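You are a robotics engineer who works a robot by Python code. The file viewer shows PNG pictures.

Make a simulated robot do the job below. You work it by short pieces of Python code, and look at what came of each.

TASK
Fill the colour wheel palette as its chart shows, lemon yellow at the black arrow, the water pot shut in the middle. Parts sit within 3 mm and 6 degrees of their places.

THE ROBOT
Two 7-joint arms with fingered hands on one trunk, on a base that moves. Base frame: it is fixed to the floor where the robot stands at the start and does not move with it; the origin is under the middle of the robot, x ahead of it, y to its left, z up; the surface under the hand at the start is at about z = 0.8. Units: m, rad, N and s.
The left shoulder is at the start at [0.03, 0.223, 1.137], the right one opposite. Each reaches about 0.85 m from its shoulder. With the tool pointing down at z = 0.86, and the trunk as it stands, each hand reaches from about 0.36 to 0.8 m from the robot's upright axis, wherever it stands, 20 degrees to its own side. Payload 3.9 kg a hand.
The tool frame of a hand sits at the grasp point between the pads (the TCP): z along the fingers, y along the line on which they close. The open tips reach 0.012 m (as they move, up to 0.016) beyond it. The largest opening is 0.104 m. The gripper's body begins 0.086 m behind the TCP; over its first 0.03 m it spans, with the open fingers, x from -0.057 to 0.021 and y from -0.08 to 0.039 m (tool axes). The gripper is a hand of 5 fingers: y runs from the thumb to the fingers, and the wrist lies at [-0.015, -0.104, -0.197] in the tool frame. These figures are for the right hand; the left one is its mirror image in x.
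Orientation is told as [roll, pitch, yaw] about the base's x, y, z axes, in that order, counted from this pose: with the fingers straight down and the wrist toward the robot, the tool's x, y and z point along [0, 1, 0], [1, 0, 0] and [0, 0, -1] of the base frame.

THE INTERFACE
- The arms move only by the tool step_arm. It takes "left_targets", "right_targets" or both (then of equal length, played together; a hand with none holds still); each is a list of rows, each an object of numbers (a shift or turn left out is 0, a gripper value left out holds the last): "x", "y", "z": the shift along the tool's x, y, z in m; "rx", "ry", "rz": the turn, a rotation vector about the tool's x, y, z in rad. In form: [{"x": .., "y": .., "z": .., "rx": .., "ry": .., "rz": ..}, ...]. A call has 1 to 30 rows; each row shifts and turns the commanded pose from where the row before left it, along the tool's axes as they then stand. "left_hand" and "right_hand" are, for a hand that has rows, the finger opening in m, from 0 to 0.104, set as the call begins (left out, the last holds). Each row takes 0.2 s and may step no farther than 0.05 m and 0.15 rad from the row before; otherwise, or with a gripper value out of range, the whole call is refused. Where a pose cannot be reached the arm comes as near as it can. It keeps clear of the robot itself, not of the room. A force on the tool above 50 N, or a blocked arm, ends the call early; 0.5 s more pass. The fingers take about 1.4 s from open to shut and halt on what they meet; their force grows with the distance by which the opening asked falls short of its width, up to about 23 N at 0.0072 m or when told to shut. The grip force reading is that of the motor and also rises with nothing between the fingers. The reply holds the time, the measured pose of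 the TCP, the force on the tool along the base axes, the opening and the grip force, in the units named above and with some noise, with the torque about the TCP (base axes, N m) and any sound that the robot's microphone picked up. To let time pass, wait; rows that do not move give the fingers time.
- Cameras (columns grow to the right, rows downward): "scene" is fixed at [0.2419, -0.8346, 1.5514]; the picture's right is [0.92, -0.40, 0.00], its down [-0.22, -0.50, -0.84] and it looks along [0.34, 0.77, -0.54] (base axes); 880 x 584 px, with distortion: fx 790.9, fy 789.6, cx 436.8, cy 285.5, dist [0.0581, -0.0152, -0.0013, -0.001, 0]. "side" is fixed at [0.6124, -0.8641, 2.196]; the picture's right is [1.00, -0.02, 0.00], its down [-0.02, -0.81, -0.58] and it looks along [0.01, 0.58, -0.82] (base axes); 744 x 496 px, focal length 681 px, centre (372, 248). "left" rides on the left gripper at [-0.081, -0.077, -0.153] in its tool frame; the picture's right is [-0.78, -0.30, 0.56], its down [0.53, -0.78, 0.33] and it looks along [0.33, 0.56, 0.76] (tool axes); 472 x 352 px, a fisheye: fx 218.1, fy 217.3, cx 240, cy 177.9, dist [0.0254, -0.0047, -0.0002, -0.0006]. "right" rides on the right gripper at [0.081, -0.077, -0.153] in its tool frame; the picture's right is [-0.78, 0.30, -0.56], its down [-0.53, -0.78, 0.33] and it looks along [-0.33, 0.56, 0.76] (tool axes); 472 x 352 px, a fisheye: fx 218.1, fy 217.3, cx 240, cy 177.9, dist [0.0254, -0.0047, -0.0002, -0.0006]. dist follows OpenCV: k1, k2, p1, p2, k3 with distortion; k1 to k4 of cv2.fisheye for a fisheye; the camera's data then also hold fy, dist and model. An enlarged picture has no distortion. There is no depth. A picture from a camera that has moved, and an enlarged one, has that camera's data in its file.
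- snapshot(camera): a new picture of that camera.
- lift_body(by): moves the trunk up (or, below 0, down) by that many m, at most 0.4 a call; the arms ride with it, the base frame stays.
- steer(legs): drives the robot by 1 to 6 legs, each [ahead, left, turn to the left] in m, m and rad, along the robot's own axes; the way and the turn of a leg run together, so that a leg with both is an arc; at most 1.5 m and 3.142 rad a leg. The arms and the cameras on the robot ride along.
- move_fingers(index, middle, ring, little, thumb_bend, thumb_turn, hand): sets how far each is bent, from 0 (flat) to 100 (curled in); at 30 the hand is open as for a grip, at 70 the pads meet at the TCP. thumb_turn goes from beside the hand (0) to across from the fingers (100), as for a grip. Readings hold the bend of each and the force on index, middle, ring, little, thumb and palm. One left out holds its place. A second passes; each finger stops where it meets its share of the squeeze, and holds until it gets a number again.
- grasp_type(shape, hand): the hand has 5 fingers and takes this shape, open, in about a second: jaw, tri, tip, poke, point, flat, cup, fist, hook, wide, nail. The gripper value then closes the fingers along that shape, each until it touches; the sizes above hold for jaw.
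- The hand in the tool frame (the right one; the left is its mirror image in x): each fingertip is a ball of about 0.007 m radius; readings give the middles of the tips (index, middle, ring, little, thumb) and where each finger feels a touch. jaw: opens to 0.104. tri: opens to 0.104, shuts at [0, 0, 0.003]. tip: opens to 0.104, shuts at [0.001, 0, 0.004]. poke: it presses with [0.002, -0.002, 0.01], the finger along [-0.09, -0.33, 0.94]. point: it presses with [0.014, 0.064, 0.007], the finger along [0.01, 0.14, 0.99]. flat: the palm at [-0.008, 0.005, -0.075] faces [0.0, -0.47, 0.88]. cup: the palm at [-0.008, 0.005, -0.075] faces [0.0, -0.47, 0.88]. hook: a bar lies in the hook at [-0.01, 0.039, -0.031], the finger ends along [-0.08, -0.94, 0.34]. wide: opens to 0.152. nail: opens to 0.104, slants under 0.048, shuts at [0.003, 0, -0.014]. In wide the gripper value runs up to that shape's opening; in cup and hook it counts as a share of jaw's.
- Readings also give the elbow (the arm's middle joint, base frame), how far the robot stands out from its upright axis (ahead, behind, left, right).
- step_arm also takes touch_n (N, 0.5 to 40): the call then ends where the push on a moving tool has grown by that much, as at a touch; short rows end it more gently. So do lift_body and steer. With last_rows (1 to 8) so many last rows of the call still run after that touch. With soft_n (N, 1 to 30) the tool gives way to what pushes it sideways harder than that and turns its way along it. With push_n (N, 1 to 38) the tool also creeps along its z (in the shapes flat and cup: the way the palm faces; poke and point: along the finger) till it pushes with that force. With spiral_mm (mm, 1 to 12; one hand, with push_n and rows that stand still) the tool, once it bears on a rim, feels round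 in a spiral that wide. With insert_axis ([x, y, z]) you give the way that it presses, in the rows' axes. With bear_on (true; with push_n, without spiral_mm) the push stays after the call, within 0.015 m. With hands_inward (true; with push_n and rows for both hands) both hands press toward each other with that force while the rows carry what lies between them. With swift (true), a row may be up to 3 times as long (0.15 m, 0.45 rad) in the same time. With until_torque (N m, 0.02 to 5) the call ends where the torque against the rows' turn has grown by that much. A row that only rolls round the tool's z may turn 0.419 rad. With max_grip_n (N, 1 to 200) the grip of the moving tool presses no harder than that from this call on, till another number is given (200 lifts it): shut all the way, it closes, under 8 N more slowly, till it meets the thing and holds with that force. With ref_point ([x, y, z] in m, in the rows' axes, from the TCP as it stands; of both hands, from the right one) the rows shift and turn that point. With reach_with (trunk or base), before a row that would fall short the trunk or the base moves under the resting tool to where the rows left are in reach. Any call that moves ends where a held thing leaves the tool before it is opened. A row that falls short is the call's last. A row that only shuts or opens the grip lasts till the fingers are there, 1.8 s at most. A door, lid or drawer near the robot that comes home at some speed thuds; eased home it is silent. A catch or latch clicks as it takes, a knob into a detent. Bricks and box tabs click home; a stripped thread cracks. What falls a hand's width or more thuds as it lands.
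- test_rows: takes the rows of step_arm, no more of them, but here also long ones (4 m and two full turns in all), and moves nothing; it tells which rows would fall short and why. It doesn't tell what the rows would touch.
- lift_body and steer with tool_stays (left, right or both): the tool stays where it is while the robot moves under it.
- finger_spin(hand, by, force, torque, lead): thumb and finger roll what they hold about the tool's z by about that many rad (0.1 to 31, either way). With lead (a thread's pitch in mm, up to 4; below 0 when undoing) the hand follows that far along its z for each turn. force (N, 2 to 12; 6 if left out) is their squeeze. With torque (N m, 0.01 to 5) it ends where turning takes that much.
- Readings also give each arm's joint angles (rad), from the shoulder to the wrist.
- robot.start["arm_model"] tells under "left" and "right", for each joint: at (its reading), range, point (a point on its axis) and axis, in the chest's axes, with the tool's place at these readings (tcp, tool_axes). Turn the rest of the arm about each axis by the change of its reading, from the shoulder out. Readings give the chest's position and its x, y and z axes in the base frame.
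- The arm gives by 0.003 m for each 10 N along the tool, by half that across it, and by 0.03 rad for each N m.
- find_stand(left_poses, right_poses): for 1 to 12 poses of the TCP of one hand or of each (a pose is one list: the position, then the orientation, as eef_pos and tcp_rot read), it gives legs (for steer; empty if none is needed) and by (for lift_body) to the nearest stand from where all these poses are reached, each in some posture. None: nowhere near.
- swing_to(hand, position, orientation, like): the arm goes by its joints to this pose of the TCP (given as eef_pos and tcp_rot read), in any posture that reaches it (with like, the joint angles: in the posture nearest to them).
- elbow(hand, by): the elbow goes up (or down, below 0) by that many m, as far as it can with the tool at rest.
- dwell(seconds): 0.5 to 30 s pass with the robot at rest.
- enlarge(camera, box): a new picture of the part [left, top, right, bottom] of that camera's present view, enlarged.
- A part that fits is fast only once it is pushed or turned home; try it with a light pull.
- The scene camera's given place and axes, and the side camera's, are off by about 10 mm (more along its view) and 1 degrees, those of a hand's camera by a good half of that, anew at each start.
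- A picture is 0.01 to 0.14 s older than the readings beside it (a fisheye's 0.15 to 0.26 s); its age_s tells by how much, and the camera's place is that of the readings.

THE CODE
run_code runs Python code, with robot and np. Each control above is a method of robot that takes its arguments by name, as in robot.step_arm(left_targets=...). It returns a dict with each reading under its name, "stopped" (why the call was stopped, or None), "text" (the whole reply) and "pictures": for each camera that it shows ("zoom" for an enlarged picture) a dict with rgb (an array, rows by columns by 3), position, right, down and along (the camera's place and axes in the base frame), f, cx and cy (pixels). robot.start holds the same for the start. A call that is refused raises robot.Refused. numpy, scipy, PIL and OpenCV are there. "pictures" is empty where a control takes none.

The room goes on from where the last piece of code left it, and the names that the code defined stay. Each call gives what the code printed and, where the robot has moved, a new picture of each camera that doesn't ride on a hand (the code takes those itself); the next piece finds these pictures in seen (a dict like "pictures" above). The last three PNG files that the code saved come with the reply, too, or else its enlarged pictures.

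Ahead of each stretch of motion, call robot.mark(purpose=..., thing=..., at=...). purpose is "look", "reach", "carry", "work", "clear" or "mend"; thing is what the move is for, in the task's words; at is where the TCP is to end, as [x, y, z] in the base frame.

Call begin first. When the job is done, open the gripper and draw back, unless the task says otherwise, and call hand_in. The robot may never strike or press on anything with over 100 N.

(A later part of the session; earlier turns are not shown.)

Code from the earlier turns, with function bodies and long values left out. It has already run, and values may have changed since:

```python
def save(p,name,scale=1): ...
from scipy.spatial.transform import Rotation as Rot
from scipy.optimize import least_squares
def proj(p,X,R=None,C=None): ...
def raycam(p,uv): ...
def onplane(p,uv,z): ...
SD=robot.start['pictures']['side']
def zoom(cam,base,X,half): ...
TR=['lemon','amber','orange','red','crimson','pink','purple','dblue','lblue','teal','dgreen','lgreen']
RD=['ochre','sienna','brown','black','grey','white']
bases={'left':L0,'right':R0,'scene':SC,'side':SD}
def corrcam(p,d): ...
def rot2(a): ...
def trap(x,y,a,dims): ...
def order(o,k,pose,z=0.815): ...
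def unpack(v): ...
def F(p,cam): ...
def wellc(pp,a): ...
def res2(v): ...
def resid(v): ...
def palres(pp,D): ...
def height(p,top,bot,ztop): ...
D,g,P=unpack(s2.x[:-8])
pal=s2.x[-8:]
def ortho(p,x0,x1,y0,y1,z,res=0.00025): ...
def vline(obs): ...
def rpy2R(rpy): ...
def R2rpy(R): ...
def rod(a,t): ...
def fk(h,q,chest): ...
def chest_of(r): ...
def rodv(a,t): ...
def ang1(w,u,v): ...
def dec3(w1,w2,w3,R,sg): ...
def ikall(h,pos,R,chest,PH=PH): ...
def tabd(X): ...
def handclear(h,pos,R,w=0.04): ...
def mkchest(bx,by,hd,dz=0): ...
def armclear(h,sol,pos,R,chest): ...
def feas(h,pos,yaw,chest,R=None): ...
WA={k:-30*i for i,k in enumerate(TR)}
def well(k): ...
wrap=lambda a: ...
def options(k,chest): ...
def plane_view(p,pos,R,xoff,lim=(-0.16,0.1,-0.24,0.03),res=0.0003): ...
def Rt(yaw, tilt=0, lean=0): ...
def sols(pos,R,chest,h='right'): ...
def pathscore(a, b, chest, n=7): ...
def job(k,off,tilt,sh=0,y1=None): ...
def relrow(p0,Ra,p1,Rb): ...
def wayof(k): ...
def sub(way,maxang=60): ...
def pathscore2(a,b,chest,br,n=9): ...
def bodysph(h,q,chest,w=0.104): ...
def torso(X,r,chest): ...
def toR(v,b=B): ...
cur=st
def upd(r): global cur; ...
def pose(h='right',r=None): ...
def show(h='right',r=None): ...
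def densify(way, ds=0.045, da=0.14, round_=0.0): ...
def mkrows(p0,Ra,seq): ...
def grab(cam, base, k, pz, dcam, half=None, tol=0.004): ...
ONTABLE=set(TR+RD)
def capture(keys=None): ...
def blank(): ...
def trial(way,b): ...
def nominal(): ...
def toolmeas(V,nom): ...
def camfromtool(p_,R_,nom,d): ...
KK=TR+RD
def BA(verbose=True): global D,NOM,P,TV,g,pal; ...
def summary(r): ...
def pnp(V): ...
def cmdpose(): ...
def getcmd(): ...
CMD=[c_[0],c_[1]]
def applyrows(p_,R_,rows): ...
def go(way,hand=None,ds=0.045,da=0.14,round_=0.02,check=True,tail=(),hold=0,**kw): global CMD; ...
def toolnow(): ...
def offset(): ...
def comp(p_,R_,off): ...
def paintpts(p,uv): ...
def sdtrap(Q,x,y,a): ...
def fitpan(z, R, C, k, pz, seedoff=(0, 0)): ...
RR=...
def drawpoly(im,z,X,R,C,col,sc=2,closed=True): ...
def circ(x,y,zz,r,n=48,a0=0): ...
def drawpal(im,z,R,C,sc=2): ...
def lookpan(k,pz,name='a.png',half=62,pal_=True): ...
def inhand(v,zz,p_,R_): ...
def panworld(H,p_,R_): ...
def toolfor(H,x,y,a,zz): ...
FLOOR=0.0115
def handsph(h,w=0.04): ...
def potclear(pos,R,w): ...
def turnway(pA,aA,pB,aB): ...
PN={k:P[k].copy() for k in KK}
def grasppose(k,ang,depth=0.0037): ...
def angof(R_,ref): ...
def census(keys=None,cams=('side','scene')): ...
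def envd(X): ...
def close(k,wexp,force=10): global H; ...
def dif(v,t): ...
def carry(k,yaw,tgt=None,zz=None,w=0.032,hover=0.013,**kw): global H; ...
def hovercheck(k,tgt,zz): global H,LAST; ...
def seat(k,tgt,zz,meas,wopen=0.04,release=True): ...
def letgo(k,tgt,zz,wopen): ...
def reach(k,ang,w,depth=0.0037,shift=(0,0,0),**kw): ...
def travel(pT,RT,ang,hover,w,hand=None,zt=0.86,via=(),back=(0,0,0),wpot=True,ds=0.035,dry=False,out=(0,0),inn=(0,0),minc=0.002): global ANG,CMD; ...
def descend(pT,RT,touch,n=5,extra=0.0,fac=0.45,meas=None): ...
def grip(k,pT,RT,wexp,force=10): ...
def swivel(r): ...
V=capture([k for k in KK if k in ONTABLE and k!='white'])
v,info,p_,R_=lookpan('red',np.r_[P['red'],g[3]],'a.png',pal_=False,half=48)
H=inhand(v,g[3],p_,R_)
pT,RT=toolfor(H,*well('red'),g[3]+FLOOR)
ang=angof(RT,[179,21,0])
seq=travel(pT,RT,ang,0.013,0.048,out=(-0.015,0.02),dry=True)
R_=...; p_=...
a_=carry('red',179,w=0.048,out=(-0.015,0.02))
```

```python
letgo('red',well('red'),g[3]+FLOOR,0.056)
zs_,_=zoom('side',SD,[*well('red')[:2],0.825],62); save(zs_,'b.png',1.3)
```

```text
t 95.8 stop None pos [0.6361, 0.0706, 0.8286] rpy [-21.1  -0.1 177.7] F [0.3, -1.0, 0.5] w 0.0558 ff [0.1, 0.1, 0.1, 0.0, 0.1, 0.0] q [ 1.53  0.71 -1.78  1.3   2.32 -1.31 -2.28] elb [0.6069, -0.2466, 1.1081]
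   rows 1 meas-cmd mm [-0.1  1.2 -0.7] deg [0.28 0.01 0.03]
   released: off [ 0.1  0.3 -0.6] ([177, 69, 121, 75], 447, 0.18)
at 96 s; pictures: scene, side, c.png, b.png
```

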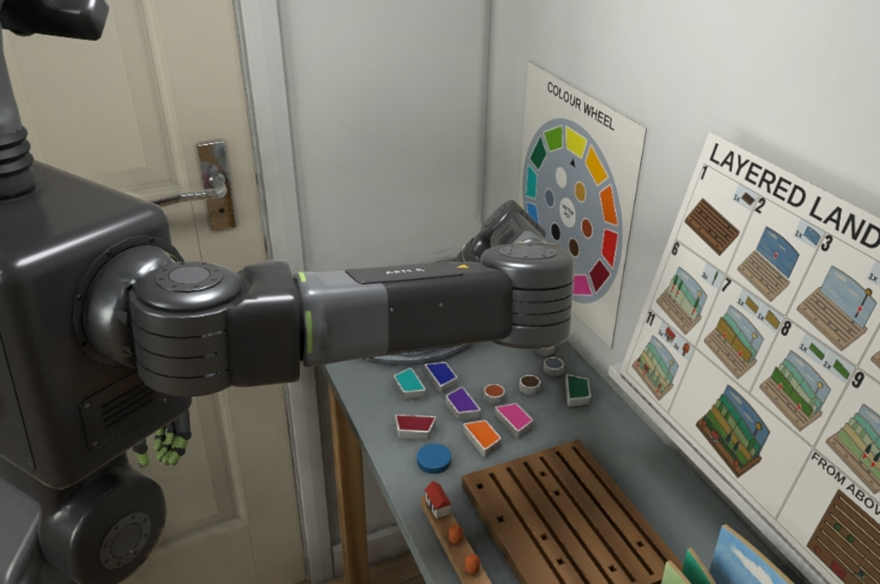

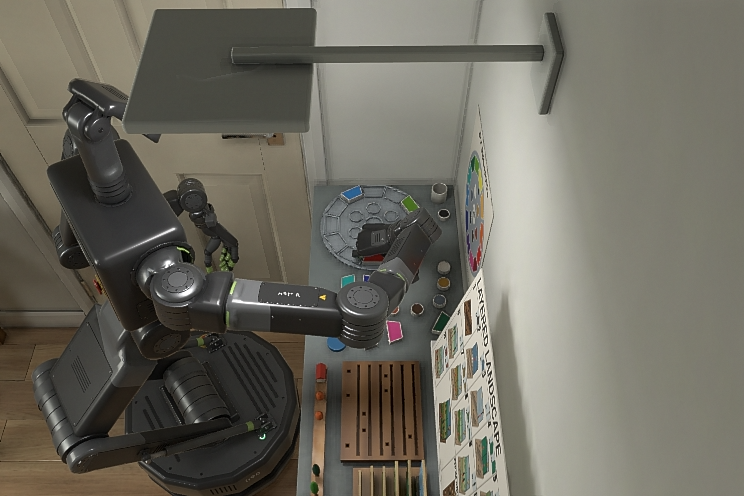

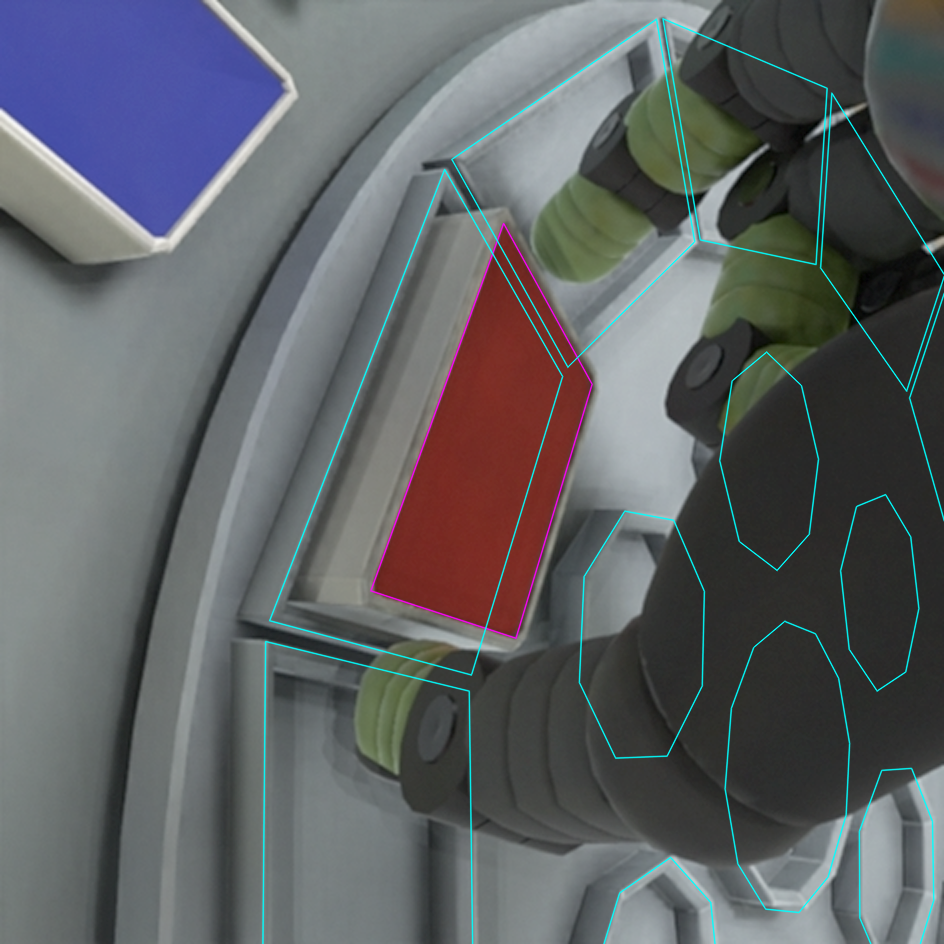

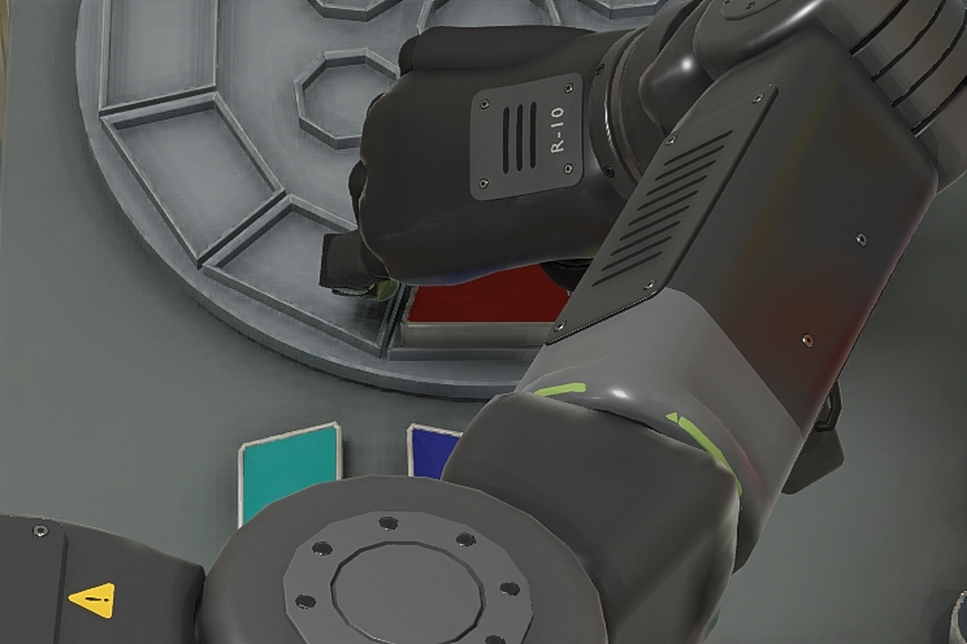

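```python
def rise(h=0.022):
    r=go([],tail=[(CMD[0]+[0,0,h*0.35],CMD[1]),(CMD[0]+[0,0,h],CMD[1])],check=False); assert not r['stopped']
rise()
ang=[180+wrap(np.degrees(PN['dblue'][2])-180),0,0]; print(ang)
pT,RT=reach('dblue',ang,0.04,zt=0.855)
grip('dblue',pT,RT,0.0285)
```

```text
t 96.7 stop None pos [0.6363, 0.0698, 0.8539] rpy [-21.1  -0.1 177.8] F [0.0, 0.0, 1.2] w 0.0558 ff [0.0, 0.1, 0.0, 0.1, 0.0, 0.0] q [ 1.56  0.73 -1.75  1.32  2.32 -1.34 -2.24] elb [0.6037, -0.2545, 1.116]
   rows 2 meas-cmd mm [0.1 0.4 2.6] deg [0.28 0.01 0.15]
[np.float64(180.40066172533034), 0, 0]
   fixed cameras: {'dblue': array([-0.1, -0.2])}
   path rows 6 wall mm 55 at [0.635 0.062 0.855] pot mm 222
t 98.2 stop None pos [0.6245, -0.0019, 0.8361] rpy [  -0.4   -0.1 -179.9] F [-0.2, -0.3, -0.7] w 0.0406 ff [0.0, 0.1, 0.0, 0.0, 0.0, 0.0] q [ 1.64  0.71 -1.9   1.36  2.24 -1.52 -2.06] elb [0.6075, -0.2435, 1.1276]
   rows 7 meas-cmd mm [-1.   0.1 -0.5] deg [ 0.4   0.06 -0.31]
   from hover: pan off its mapped place [ 1.5 -0.3 -0.4] ([98, 85, 56, 0], 314, 0.18)
t 99.9 stop None pos [0.6264, -0.0004, 0.8144] rpy [   0.2    0.3 -179.9] F [-0.1, -0.3, 0.2] w 0.0406 ff [0.2, 0.1, 0.0, 0.1, 0.0, 0.0] q [ 1.59  0.69 -1.9   1.32  2.22 -1.5  -2.07] elb [0.6063, -0.2423, 1.1182]
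   rows 6 meas-cmd mm [ 0.7  1.5 -1. ] deg [ 0.06 -0.3  -0.51]
   grasp err (tool mm) [-1.5  0.1  1.2]
t 101.4 stop None pos [0.6264, -0.0007, 0.8144] rpy [   0.2    0.3 -179.9] F [0.0, 0.4, -0.7] w 0.028 ff [9.4, 0.0, 0.0, 0.0, 9.4, 0.0] q [ 1.59  0.69 -1.9   1.33  2.22 -1.5  -2.07] elb [0.6063, -0.2423, 1.1182]
   rows 1 meas-cmd mm [ 0.7  1.2 -1. ] deg [ 0.06 -0.3  -0.51]
   pan moved [-1.9  0.8 -0.2] ([78, 104, 66, 14], 273, 0.13) in hand [ 0.9  1.1 -0.7] touch [[0.0001, 0.0168, 0.004], None, None, None, [-0.0003, -0.015, 0.0031]]
at 101 s; pictures: scene, side, a.png
```

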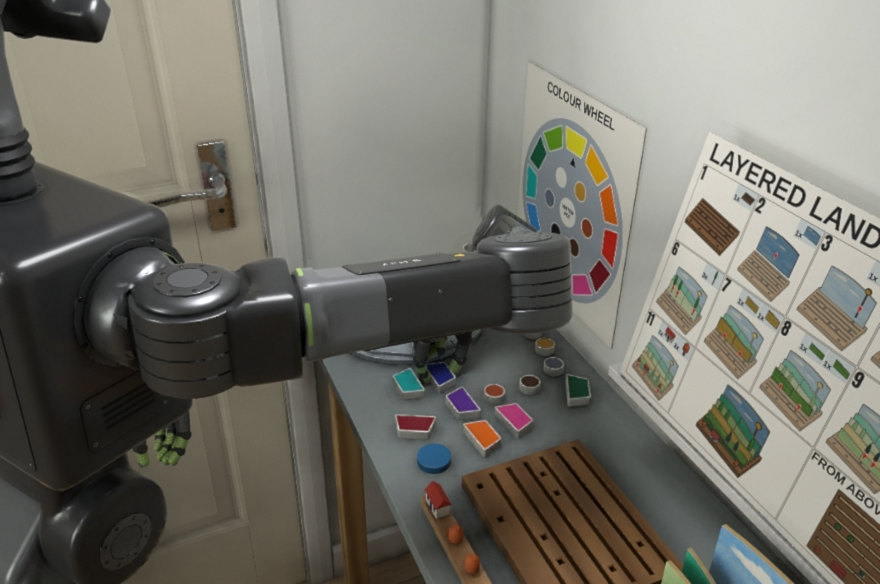

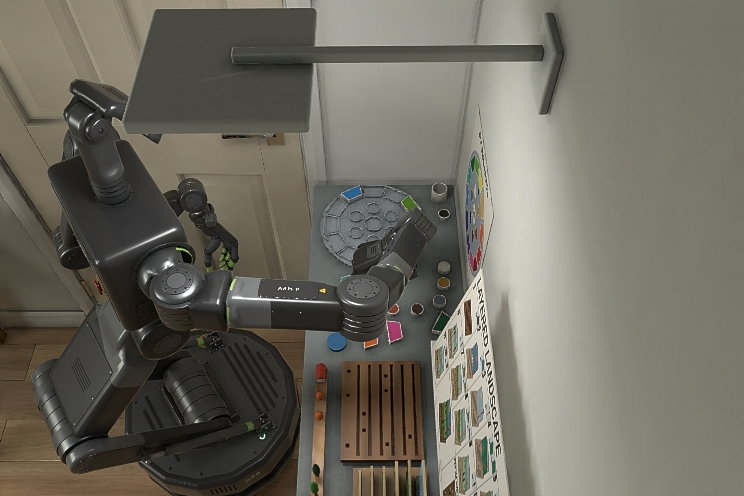

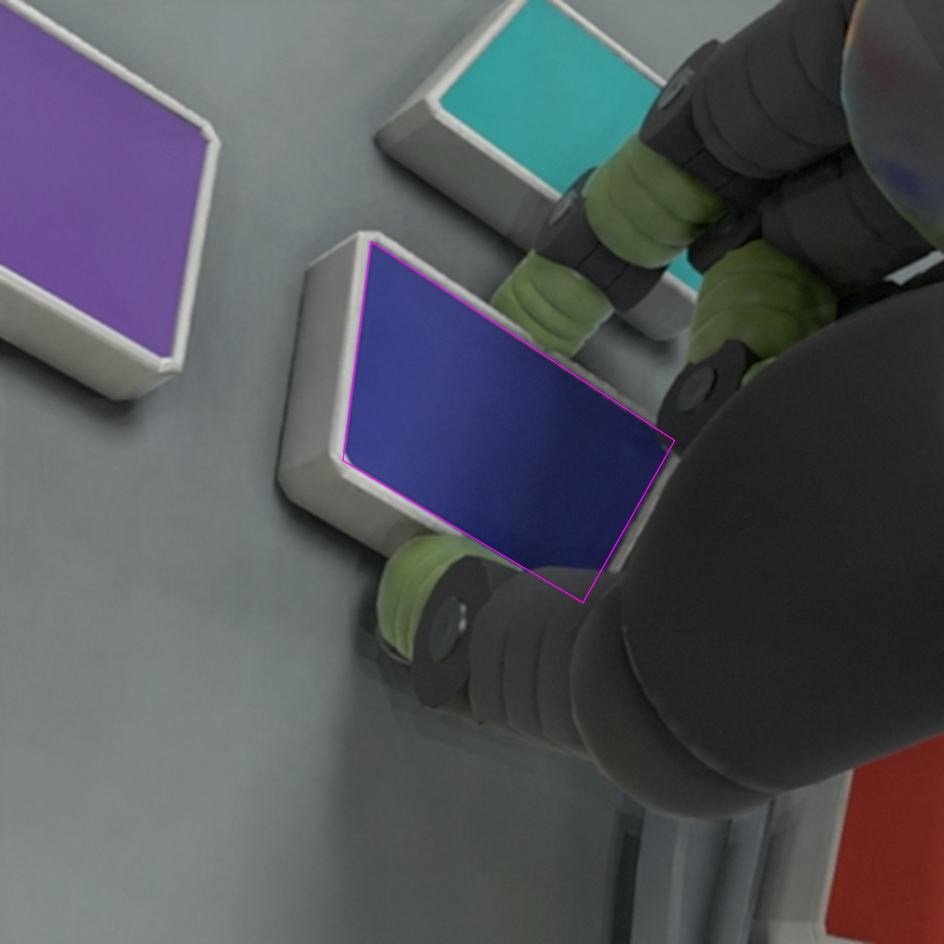

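```python
def seat(k,tgt,zz,meas,wopen=0.04,release=True):
    pT,RT=toolfor(H,*tgt,zz)
    r=descend(pT,RT,3,n=5,extra=0.0003,meas=meas)
    pz=[None]
    def f(p_,R_): pz[0]=panworld(H,p_,R_); return pz[0]
    v,info,p_,R_=lookpan(k,f,'b.png',half=62); e=dif(v,tgt); up=(pz[0][3]-zz)*1000
    print('   at seat: off',e,'above seat %.1f mm'%up,info,'slip',dif(v,pz[0]))
    assert np.abs(e[:2]).max()<2.0 and up<3.3 and (k in RD or abs(e[2])<3),'not seated'
    if release: letgo(k,tgt,zz,wopen)
seat('dblue',*carry('dblue',149))
def census(keys=None,cams=('side','scene'),update=True):
    out={}
    for k in (keys or [k for k in KK if k in ONTABLE]):
        for cam in cams:
            o=grab(cam,bases[cam],k,np.r_[PN[k],g[3]],D[cam],tol=0.006)
            if o is None: continue
            fz=F(o['p'],cam)
            if k in TR:
                Q=onplane(fz,o['qo'],g[3])[:,:2]; v=least_squares(lambda v:(trap(*v,g[:3])-Q).ravel()*1000,PN[k]).x
            else: v=np.r_[onplane(fz,o['e'][0],g[3])[0,:2],0]
            out[k]=dif(v,PN[k])
            if update and (np.abs(out[k][:2]).max()>0.7 or abs(out[k][2])>1): PN[k]=v; MOVED.add(k)
            break
        else: out[k]=None
    return out
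MOVED=set(); print(census())
```

```text
path rows 11 wall mm 45 at [0.549 0.234 0.846] pot mm 194
t 104.8 stop None pos [0.5505, 0.2327, 0.8389] rpy [ -0.2   0.5 148.6] F [0.1, 0.5, -0.6] w 0.0287 ff [9.3, 0.1, 0.1, 0.0, 9.3, 0.0] q [ 1.59  0.23 -1.85  1.08  2.33 -1.11 -1.43] elb [0.5823, -0.0958, 1.1195]
   rows 12 meas-cmd mm [ 1.  -0.9  0. ] deg [ 0.26 -0.38  0.04]
   slip [ 0.6 -0.3  0. ] ([116, 84, 46, 22], 270, 0.16) off well [ 0.8 -1.3  0.1] z 0.8395
t 106.4 stop stopped in row 5 (right hand): the force on the tool changed by as much as was asked; the commanded pose now lies on the row's line, as far along as the tool got pos [0.5493, 0.2333, 0.8286] rpy [ -0.2   0.5 148.6] F [-0.3, -0.1, 0.6] w 0.0276 ff [9.4, 0.0, 0.0, 0.0, 9.1, 0.0] q [ 1.57  0.22 -1.85  1.07  2.32 -1.1  -1.43] elb [0.5781, -0.0899, 1.1112]
   !! ["stopped in row 5 (right hand): the force on the tool changed by as much as was asked; the commanded pose now lies on the row's line, as far along as the tool got"]
   rows 6 meas-cmd mm [-0.4 -1.8 -0. ] deg [-0.01 -0.2   0.21]
   at seat: off [-0.5 -1.2  2.8] above seat 2.4 mm ([148, 106, 60, 0], 336, 0.15) slip [-0.3 -0.7  2.8]
t 108.0 stop None pos [0.5507, 0.2353, 0.8284] rpy [ -0.2   0.5 148.6] F [-0.4, 0.8, -1.1] w 0.0407 ff [0.0, 0.0, 0.1, 0.0, 0.0, 0.0] q [ 1.57  0.22 -1.85  1.07  2.32 -1.11 -1.44] elb [0.5782, -0.0901, 1.1094]
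   rows 1 meas-cmd mm [ 1.   0.2 -0.2] deg [-0.01 -0.2   0.21]
   released: off [-0.6  1.3 -0.5] ([138, 105, 117, 57], 417, 0.13)
{'orange': array([-0. , -0.2, -0. ]), 'crimson': array([-0.,  0., -0.]), 'pink': array([ 0., -0.,  0.]), 'purple': array([-0. ,  0.1,  0.1]), 'teal': array([-1.5,  0.1,  0. ]), 'dgreen': array([ 0. ,  0.2, -0.1]), 'ochre': array([0. , 0.1, 0. ]), 'sienna': array([0.1, 0.2, 0. ]), 'brown': array([0. , 0.2, 0. ]), 'black': array([-0.1,  0.1,  0. ]), 'grey': array([0. , 0.2, 0. ]), 'white': None}
at 108 s; pictures: scene, side, b.png, c.png
```

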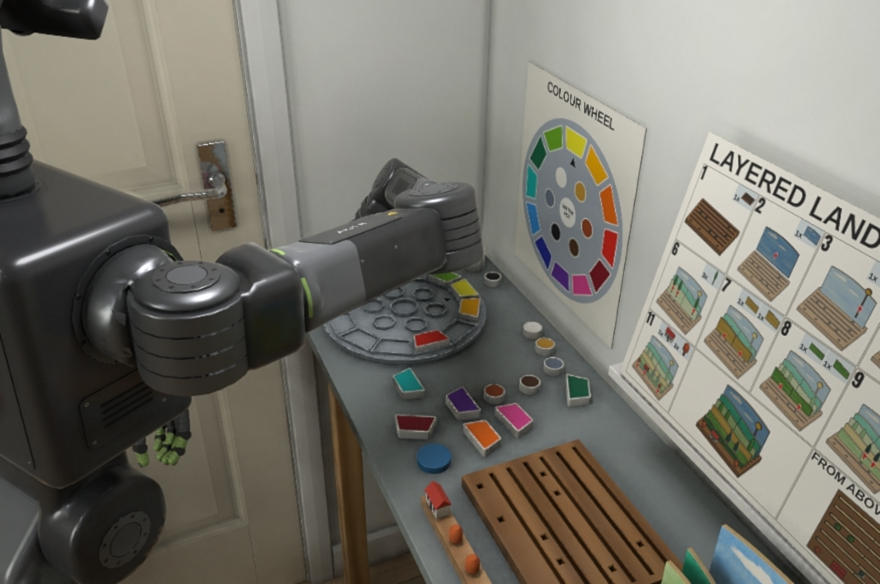

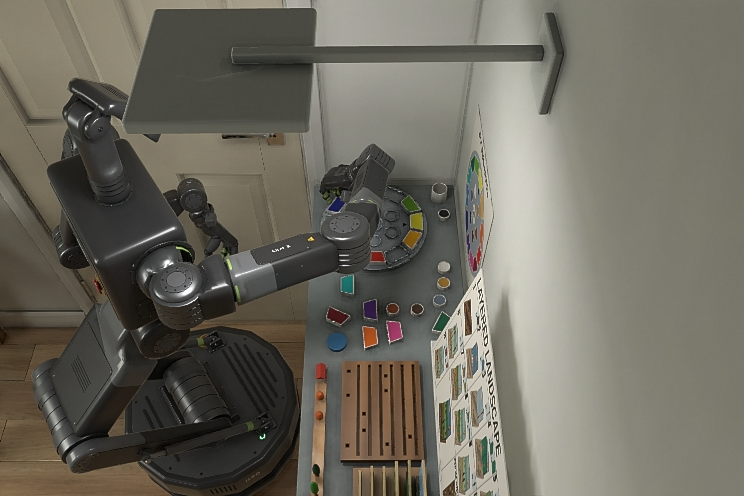

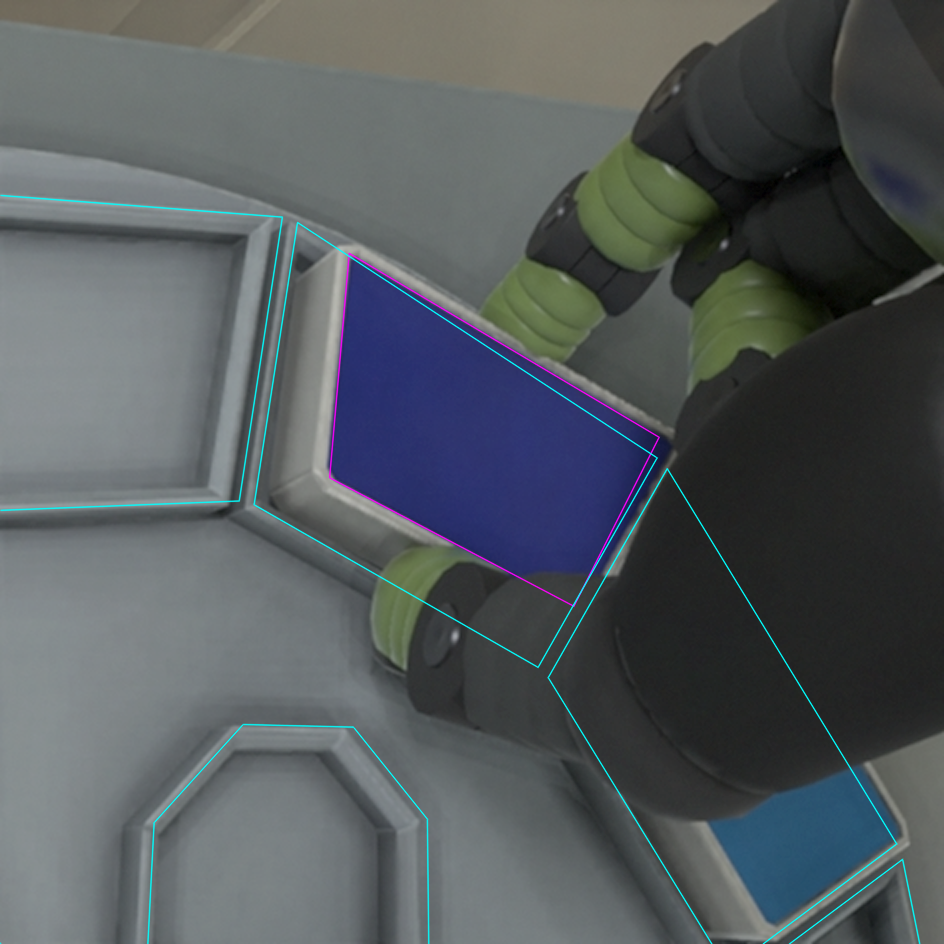

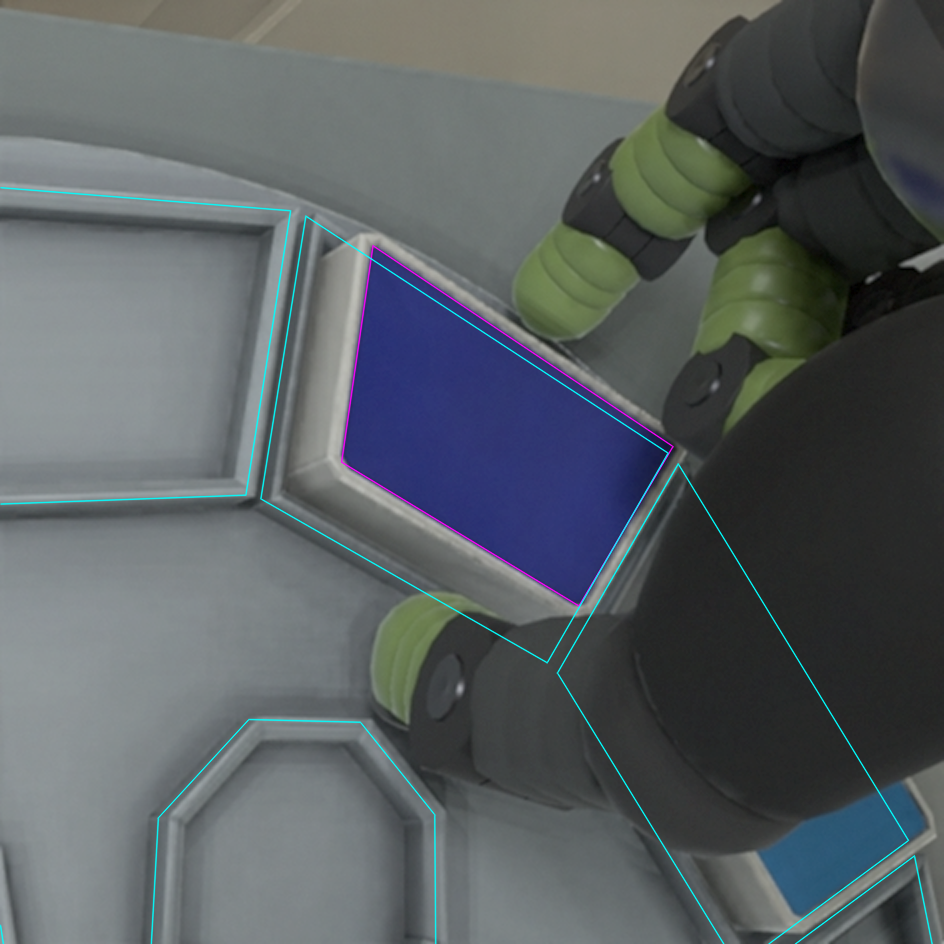

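```python
def pose3d(k,v0,views):
    # views: list of (zoom picture,R,C,seed offset); fit x,y,yaw,z,tilts of the paint face
    pts_=[]
    for z,R,C,so in views:
        cc=paintpts(z,proj(z,[v0[0]+so[0],v0[1]+so[1],v0[3]],R,C)[0]); pts_.append((raycam(z,cc)@R,C))
    def f(v):
        Rw=Rot.from_rotvec([v[4],v[5],0]).as_matrix()@Rot.from_euler('z',v[2]).as_matrix(); c=np.array([v[0],v[1],v[3]]); r=[]
        for d,C in pts_:
            dl=d@Rw; Cl=(C-c)@Rw; Q=(Cl+dl*(-Cl[2]/dl[:,2])[:,None])[:,:2]
            r.append((sdtrap(Q,0,0,0)[0] if k in TR else np.linalg.norm(Q,axis=1)-RR)/0.0002)
        r.append(v[4:6]/0.1); r.append([(v[2]-v0[2])*(10 if k in RD else 0.01)]); return np.concatenate(r)
    v=np.r_[v0,0,0]
    for fs in(8,3,1.5): s_=least_squares(f,v,loss='cauchy',f_scale=fs,x_scale=[1e-3,1e-3,0.03,1e-3,0.03,0.03]); v=s_.x
    return v,[len(p[0]) for p in pts_],float(np.mean(np.abs(s_.fun)<2.5))
def fixview(cam,X):
    z,_=zoom(cam,F(bases[cam],cam),X,73 if cam=='scene' else 62); R,C=corrcam(z,D[cam]); return z,R,C
def handview(X,half=55):
    (p_,R_),V=toolnow(); R,C=camfromtool(p_,R_,NOM,D['right']); fb=dict(V['base']); fb['position']=C; fb['right'],fb['down'],fb['along']=R
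    z,_=zoom('right',fb,X,half); return z,R,C
w=np.r_[well('dblue'),g[3]+FLOOR]; X=w[[0,1,3]]
vs=fixview('side',X); vh=handview(X); save(vs[0],'a.png',1.6)
v,n,fr=pose3d('dblue',w,[(*vh,(0,0)),(*vs,(0,-0.008))]); print(dif(v,w),'dz',(v[3]-w[3])*1000,'tilt',np.degrees(v[4:]),n,fr)
for k in('lemon','amber','red'):
    w=np.r_[well(k),g[3]+FLOOR]; X=w[[0,1,3]]; v,n,fr=pose3d(k,w,[(*fixview('side',X),(0,0)),(*fixview('scene',X),(0,0))]); print(k,dif(v,w),'dz',(v[3]-w[3])*1000,'tilt',np.degrees(v[4:]),n,fr)
```

```text
[-0.5  0.8 -0.6] dz 0.553837018117953 tilt [0.6392 0.3689] [486, 200] 0.8301886792452831
lemon [ 0.8  0.3 -0.1] dz 0.4028956988335608 tilt [-0.1951 -0.6408] [292, 329] 0.9711538461538461
amber [1.1 0.2 0.2] dz 0.48158528408304146 tilt [0.0629 0.7361] [266, 372] 0.982839313572543
red [ 0.2  0.2 -0.8] dz 0.1488975345502741 tilt [-0.8271 -0.2785] [204, 444] 0.9800307219662059
at 108 s; pictures: a.png
```

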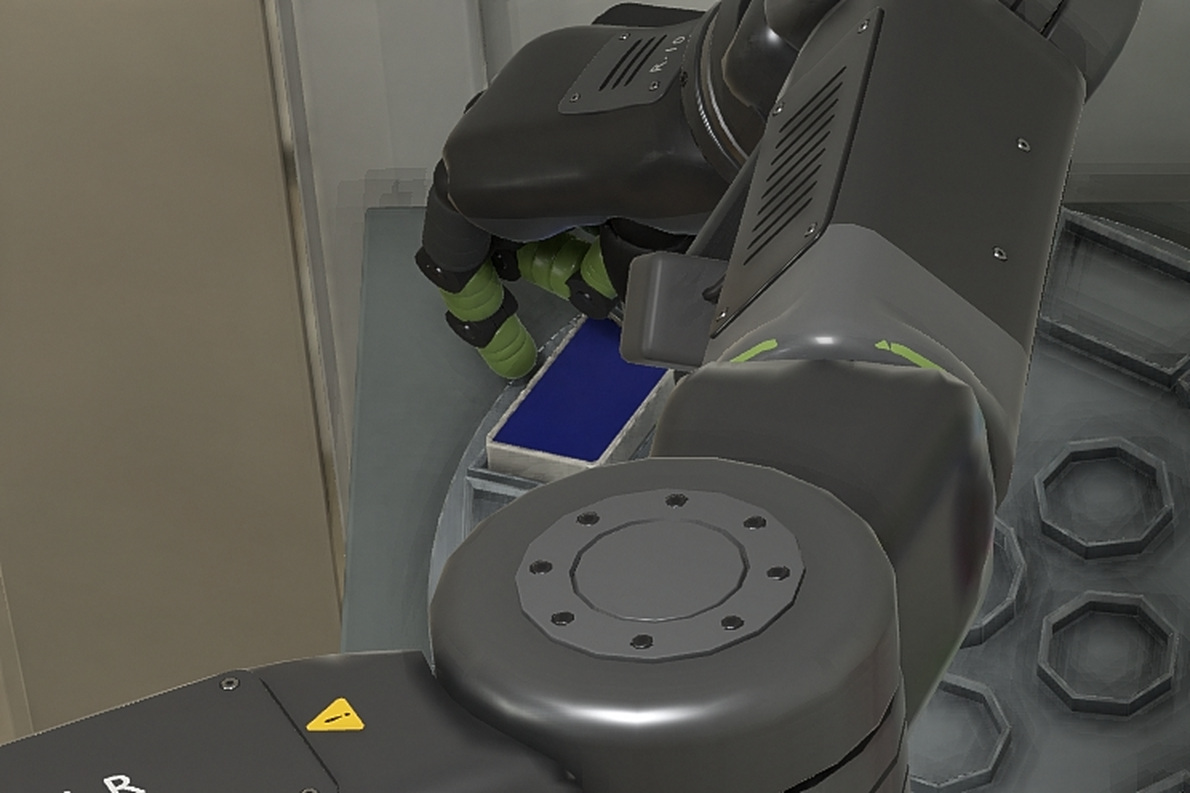

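```python
FLOOR=0.012
def well(k):
    a=pal[2]+np.radians(WA.get(k,0)); r=0.1082 if k in TR else (0.052 if k in RD else 0); return np.array([pal[0]+r*np.cos(a),pal[1]+r*np.sin(a),a])
ang=[np.degrees(PN['crimson'][2])+180,0,0]
pT,RT=reach('crimson',ang,0.04); print(swivel(cur))
grip('crimson',pT,RT,0.0285)
pT,RT=toolfor(H,*well('crimson'),g[3]+FLOOR); seq=travel(pT,RT,angof(RT,[59,0,0]),0.013,0.032,dry=True)
```

```text
fixed cameras: {'crimson': array([-0.,  0.,  0.])}
   path rows 15 wall mm 45 at [0.55  0.234 0.837] pot mm 193
t 112.1 stop None pos [0.5446, -0.0879, 0.8365] rpy [  -0.1    0.1 -118.5] F [0.1, 0.2, 0.1] w 0.0407 ff [0.1, 0.1, 0.0, 0.1, 0.0, 0.1] q [ 1.69  0.78 -1.98  1.92  1.85 -1.74 -2.54] elb [0.6062, -0.2704, 1.1471]
   rows 16 meas-cmd mm [-0.7  0.2 -0.1] deg [0.16 0.05 0.15]
   from hover: pan off its mapped place [-0.5  1.3  0.2] ([71, 56, 87, 64], 278, 0.15)
105.70997341716554
t 113.6 stop None pos [0.5459, -0.0868, 0.8152] rpy [  -0.1    0.  -118.5] F [-0.1, -0.3, 0.1] w 0.0407 ff [0.0, 0.1, 0.1, 0.0, 0.1, 0.0] q [ 1.64  0.76 -1.99  1.89  1.81 -1.7  -2.55] elb [0.6049, -0.2656, 1.1341]
   rows 6 meas-cmd mm [0.2 0.8 0.4] deg [0.09 0.12 0.19]
   grasp err (tool mm) [-0.6 -0.9  0.2]
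t 115.2 stop None pos [0.5461, -0.087, 0.8152] rpy [  -0.2    0.  -118.5] F [0.0, 0.3, 1.2] w 0.0289 ff [8.6, 0.1, 0.0, 0.0, 8.5, 0.0] q [ 1.64  0.76 -1.99  1.89  1.81 -1.7  -2.55] elb [0.6049, -0.2656, 1.1341]
   rows 1 meas-cmd mm [0.4 0.6 0.4] deg [0.14 0.22 0.19]
   pan moved [-0.8 -0.9  0.4] ([65, 59, 76, 79], 281, 0.14) in hand [0.6 1.2 0.3] touch [[0.0012, 0.017, 0.004], None, None, None, [-0.0001, -0.0152, 0.0029]]
   path rows 26 wall mm 126 at [ 0.562 -0.016  0.86 ] pot mm 236
every row is in reach
at 115 s; pictures: scene, side, a.png
```

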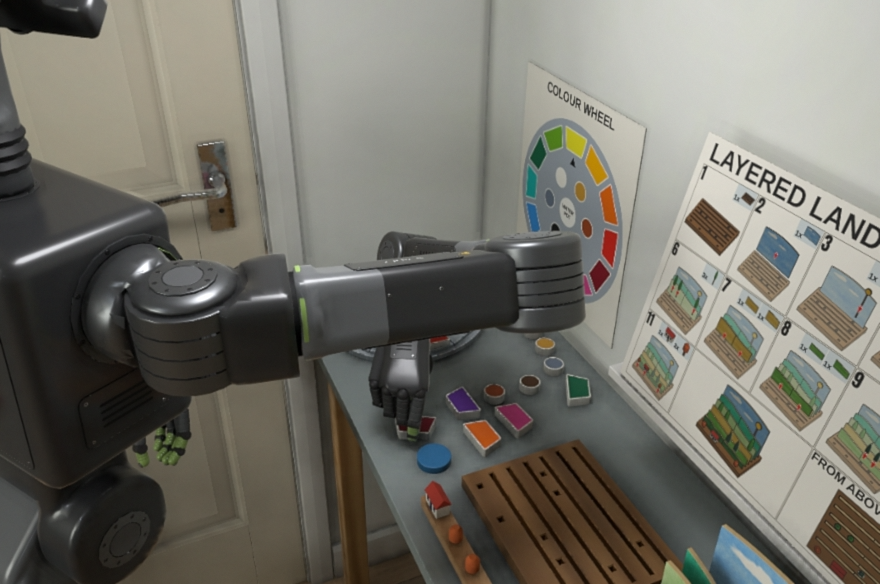

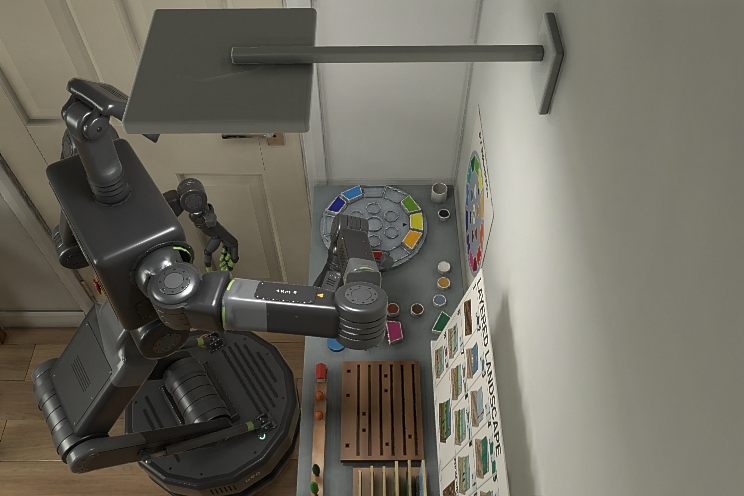

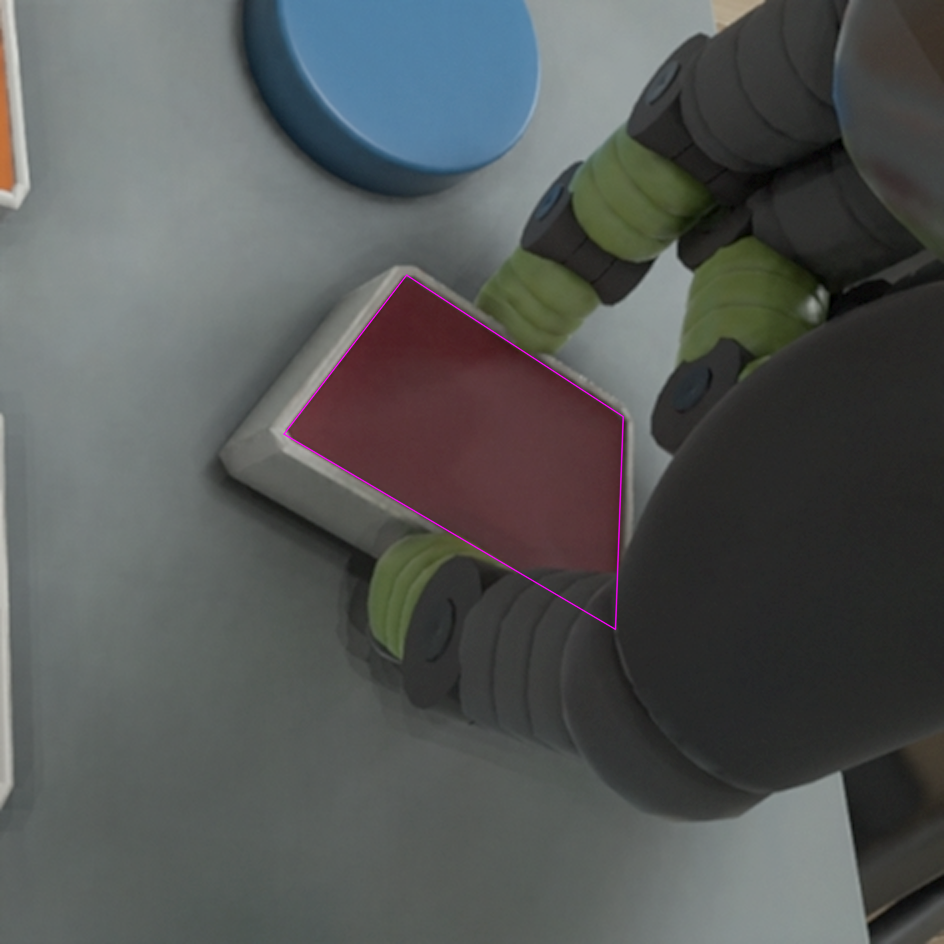

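```python
seat('crimson',*carry('crimson',59))
```

```text
path rows 26 wall mm 126 at [ 0.562 -0.016  0.86 ] pot mm 236
t 120.9 stop None pos [0.5837, 0.0835, 0.8402] rpy [-0.1  0.2 58.3] F [-0.3, 0.2, -1.0] w 0.0283 ff [8.4, 0.1, 0.0, 0.1, 8.4, 0.1] q [ 1.7   0.83 -2.    2.1   0.79 -0.86  1.16] elb [0.5987, -0.2885, 1.1443]
   rows 27 meas-cmd mm [-0.2 -0.1 -0.1] deg [-0.07  0.15  0.03]
   slip [-0.9 -0.3 -1.5] ([50, 45, 46, 60], 209, 0.2) off well [-1.3  0.1 -1.4] z 0.8395
t 122.3 stop None pos [0.5837, 0.0845, 0.8277] rpy [ 0.   0.3 59.4] F [0.6, -0.4, 0.6] w 0.0282 ff [8.7, 0.0, 0.0, 0.0, 8.5, 0.0] q [ 1.67  0.83 -2.    2.08  0.76 -0.83  1.14] elb [0.5996, -0.2919, 1.1363]
   rows 6 meas-cmd mm [-1.3  0.7  0.3] deg [-0.11  0.18 -0.36]
   at seat: off [-1.4  0.7 -0.5] above seat 0.1 mm ([69, 58, 68, 76], 279, 0.19) slip [-0.1  0.2 -0.2]
t 123.9 stop None pos [0.5835, 0.0844, 0.8278] rpy [ 0.   0.3 59.4] F [-0.5, 0.6, 0.8] w 0.0396 ff [0.0, 0.0, 0.0, 0.1, 0.1, 0.1] q [ 1.67  0.83 -2.    2.08  0.76 -0.83  1.14] elb [0.5996, -0.2919, 1.1363]
   rows 1 meas-cmd mm [-1.5  0.6  0.4] deg [-0.11  0.18 -0.36]
   released: off [-1.4  0.5  0.2] ([143, 79, 106, 77], 407, 0.1)
at 124 s; pictures: scene, side, b.png, c.png
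```

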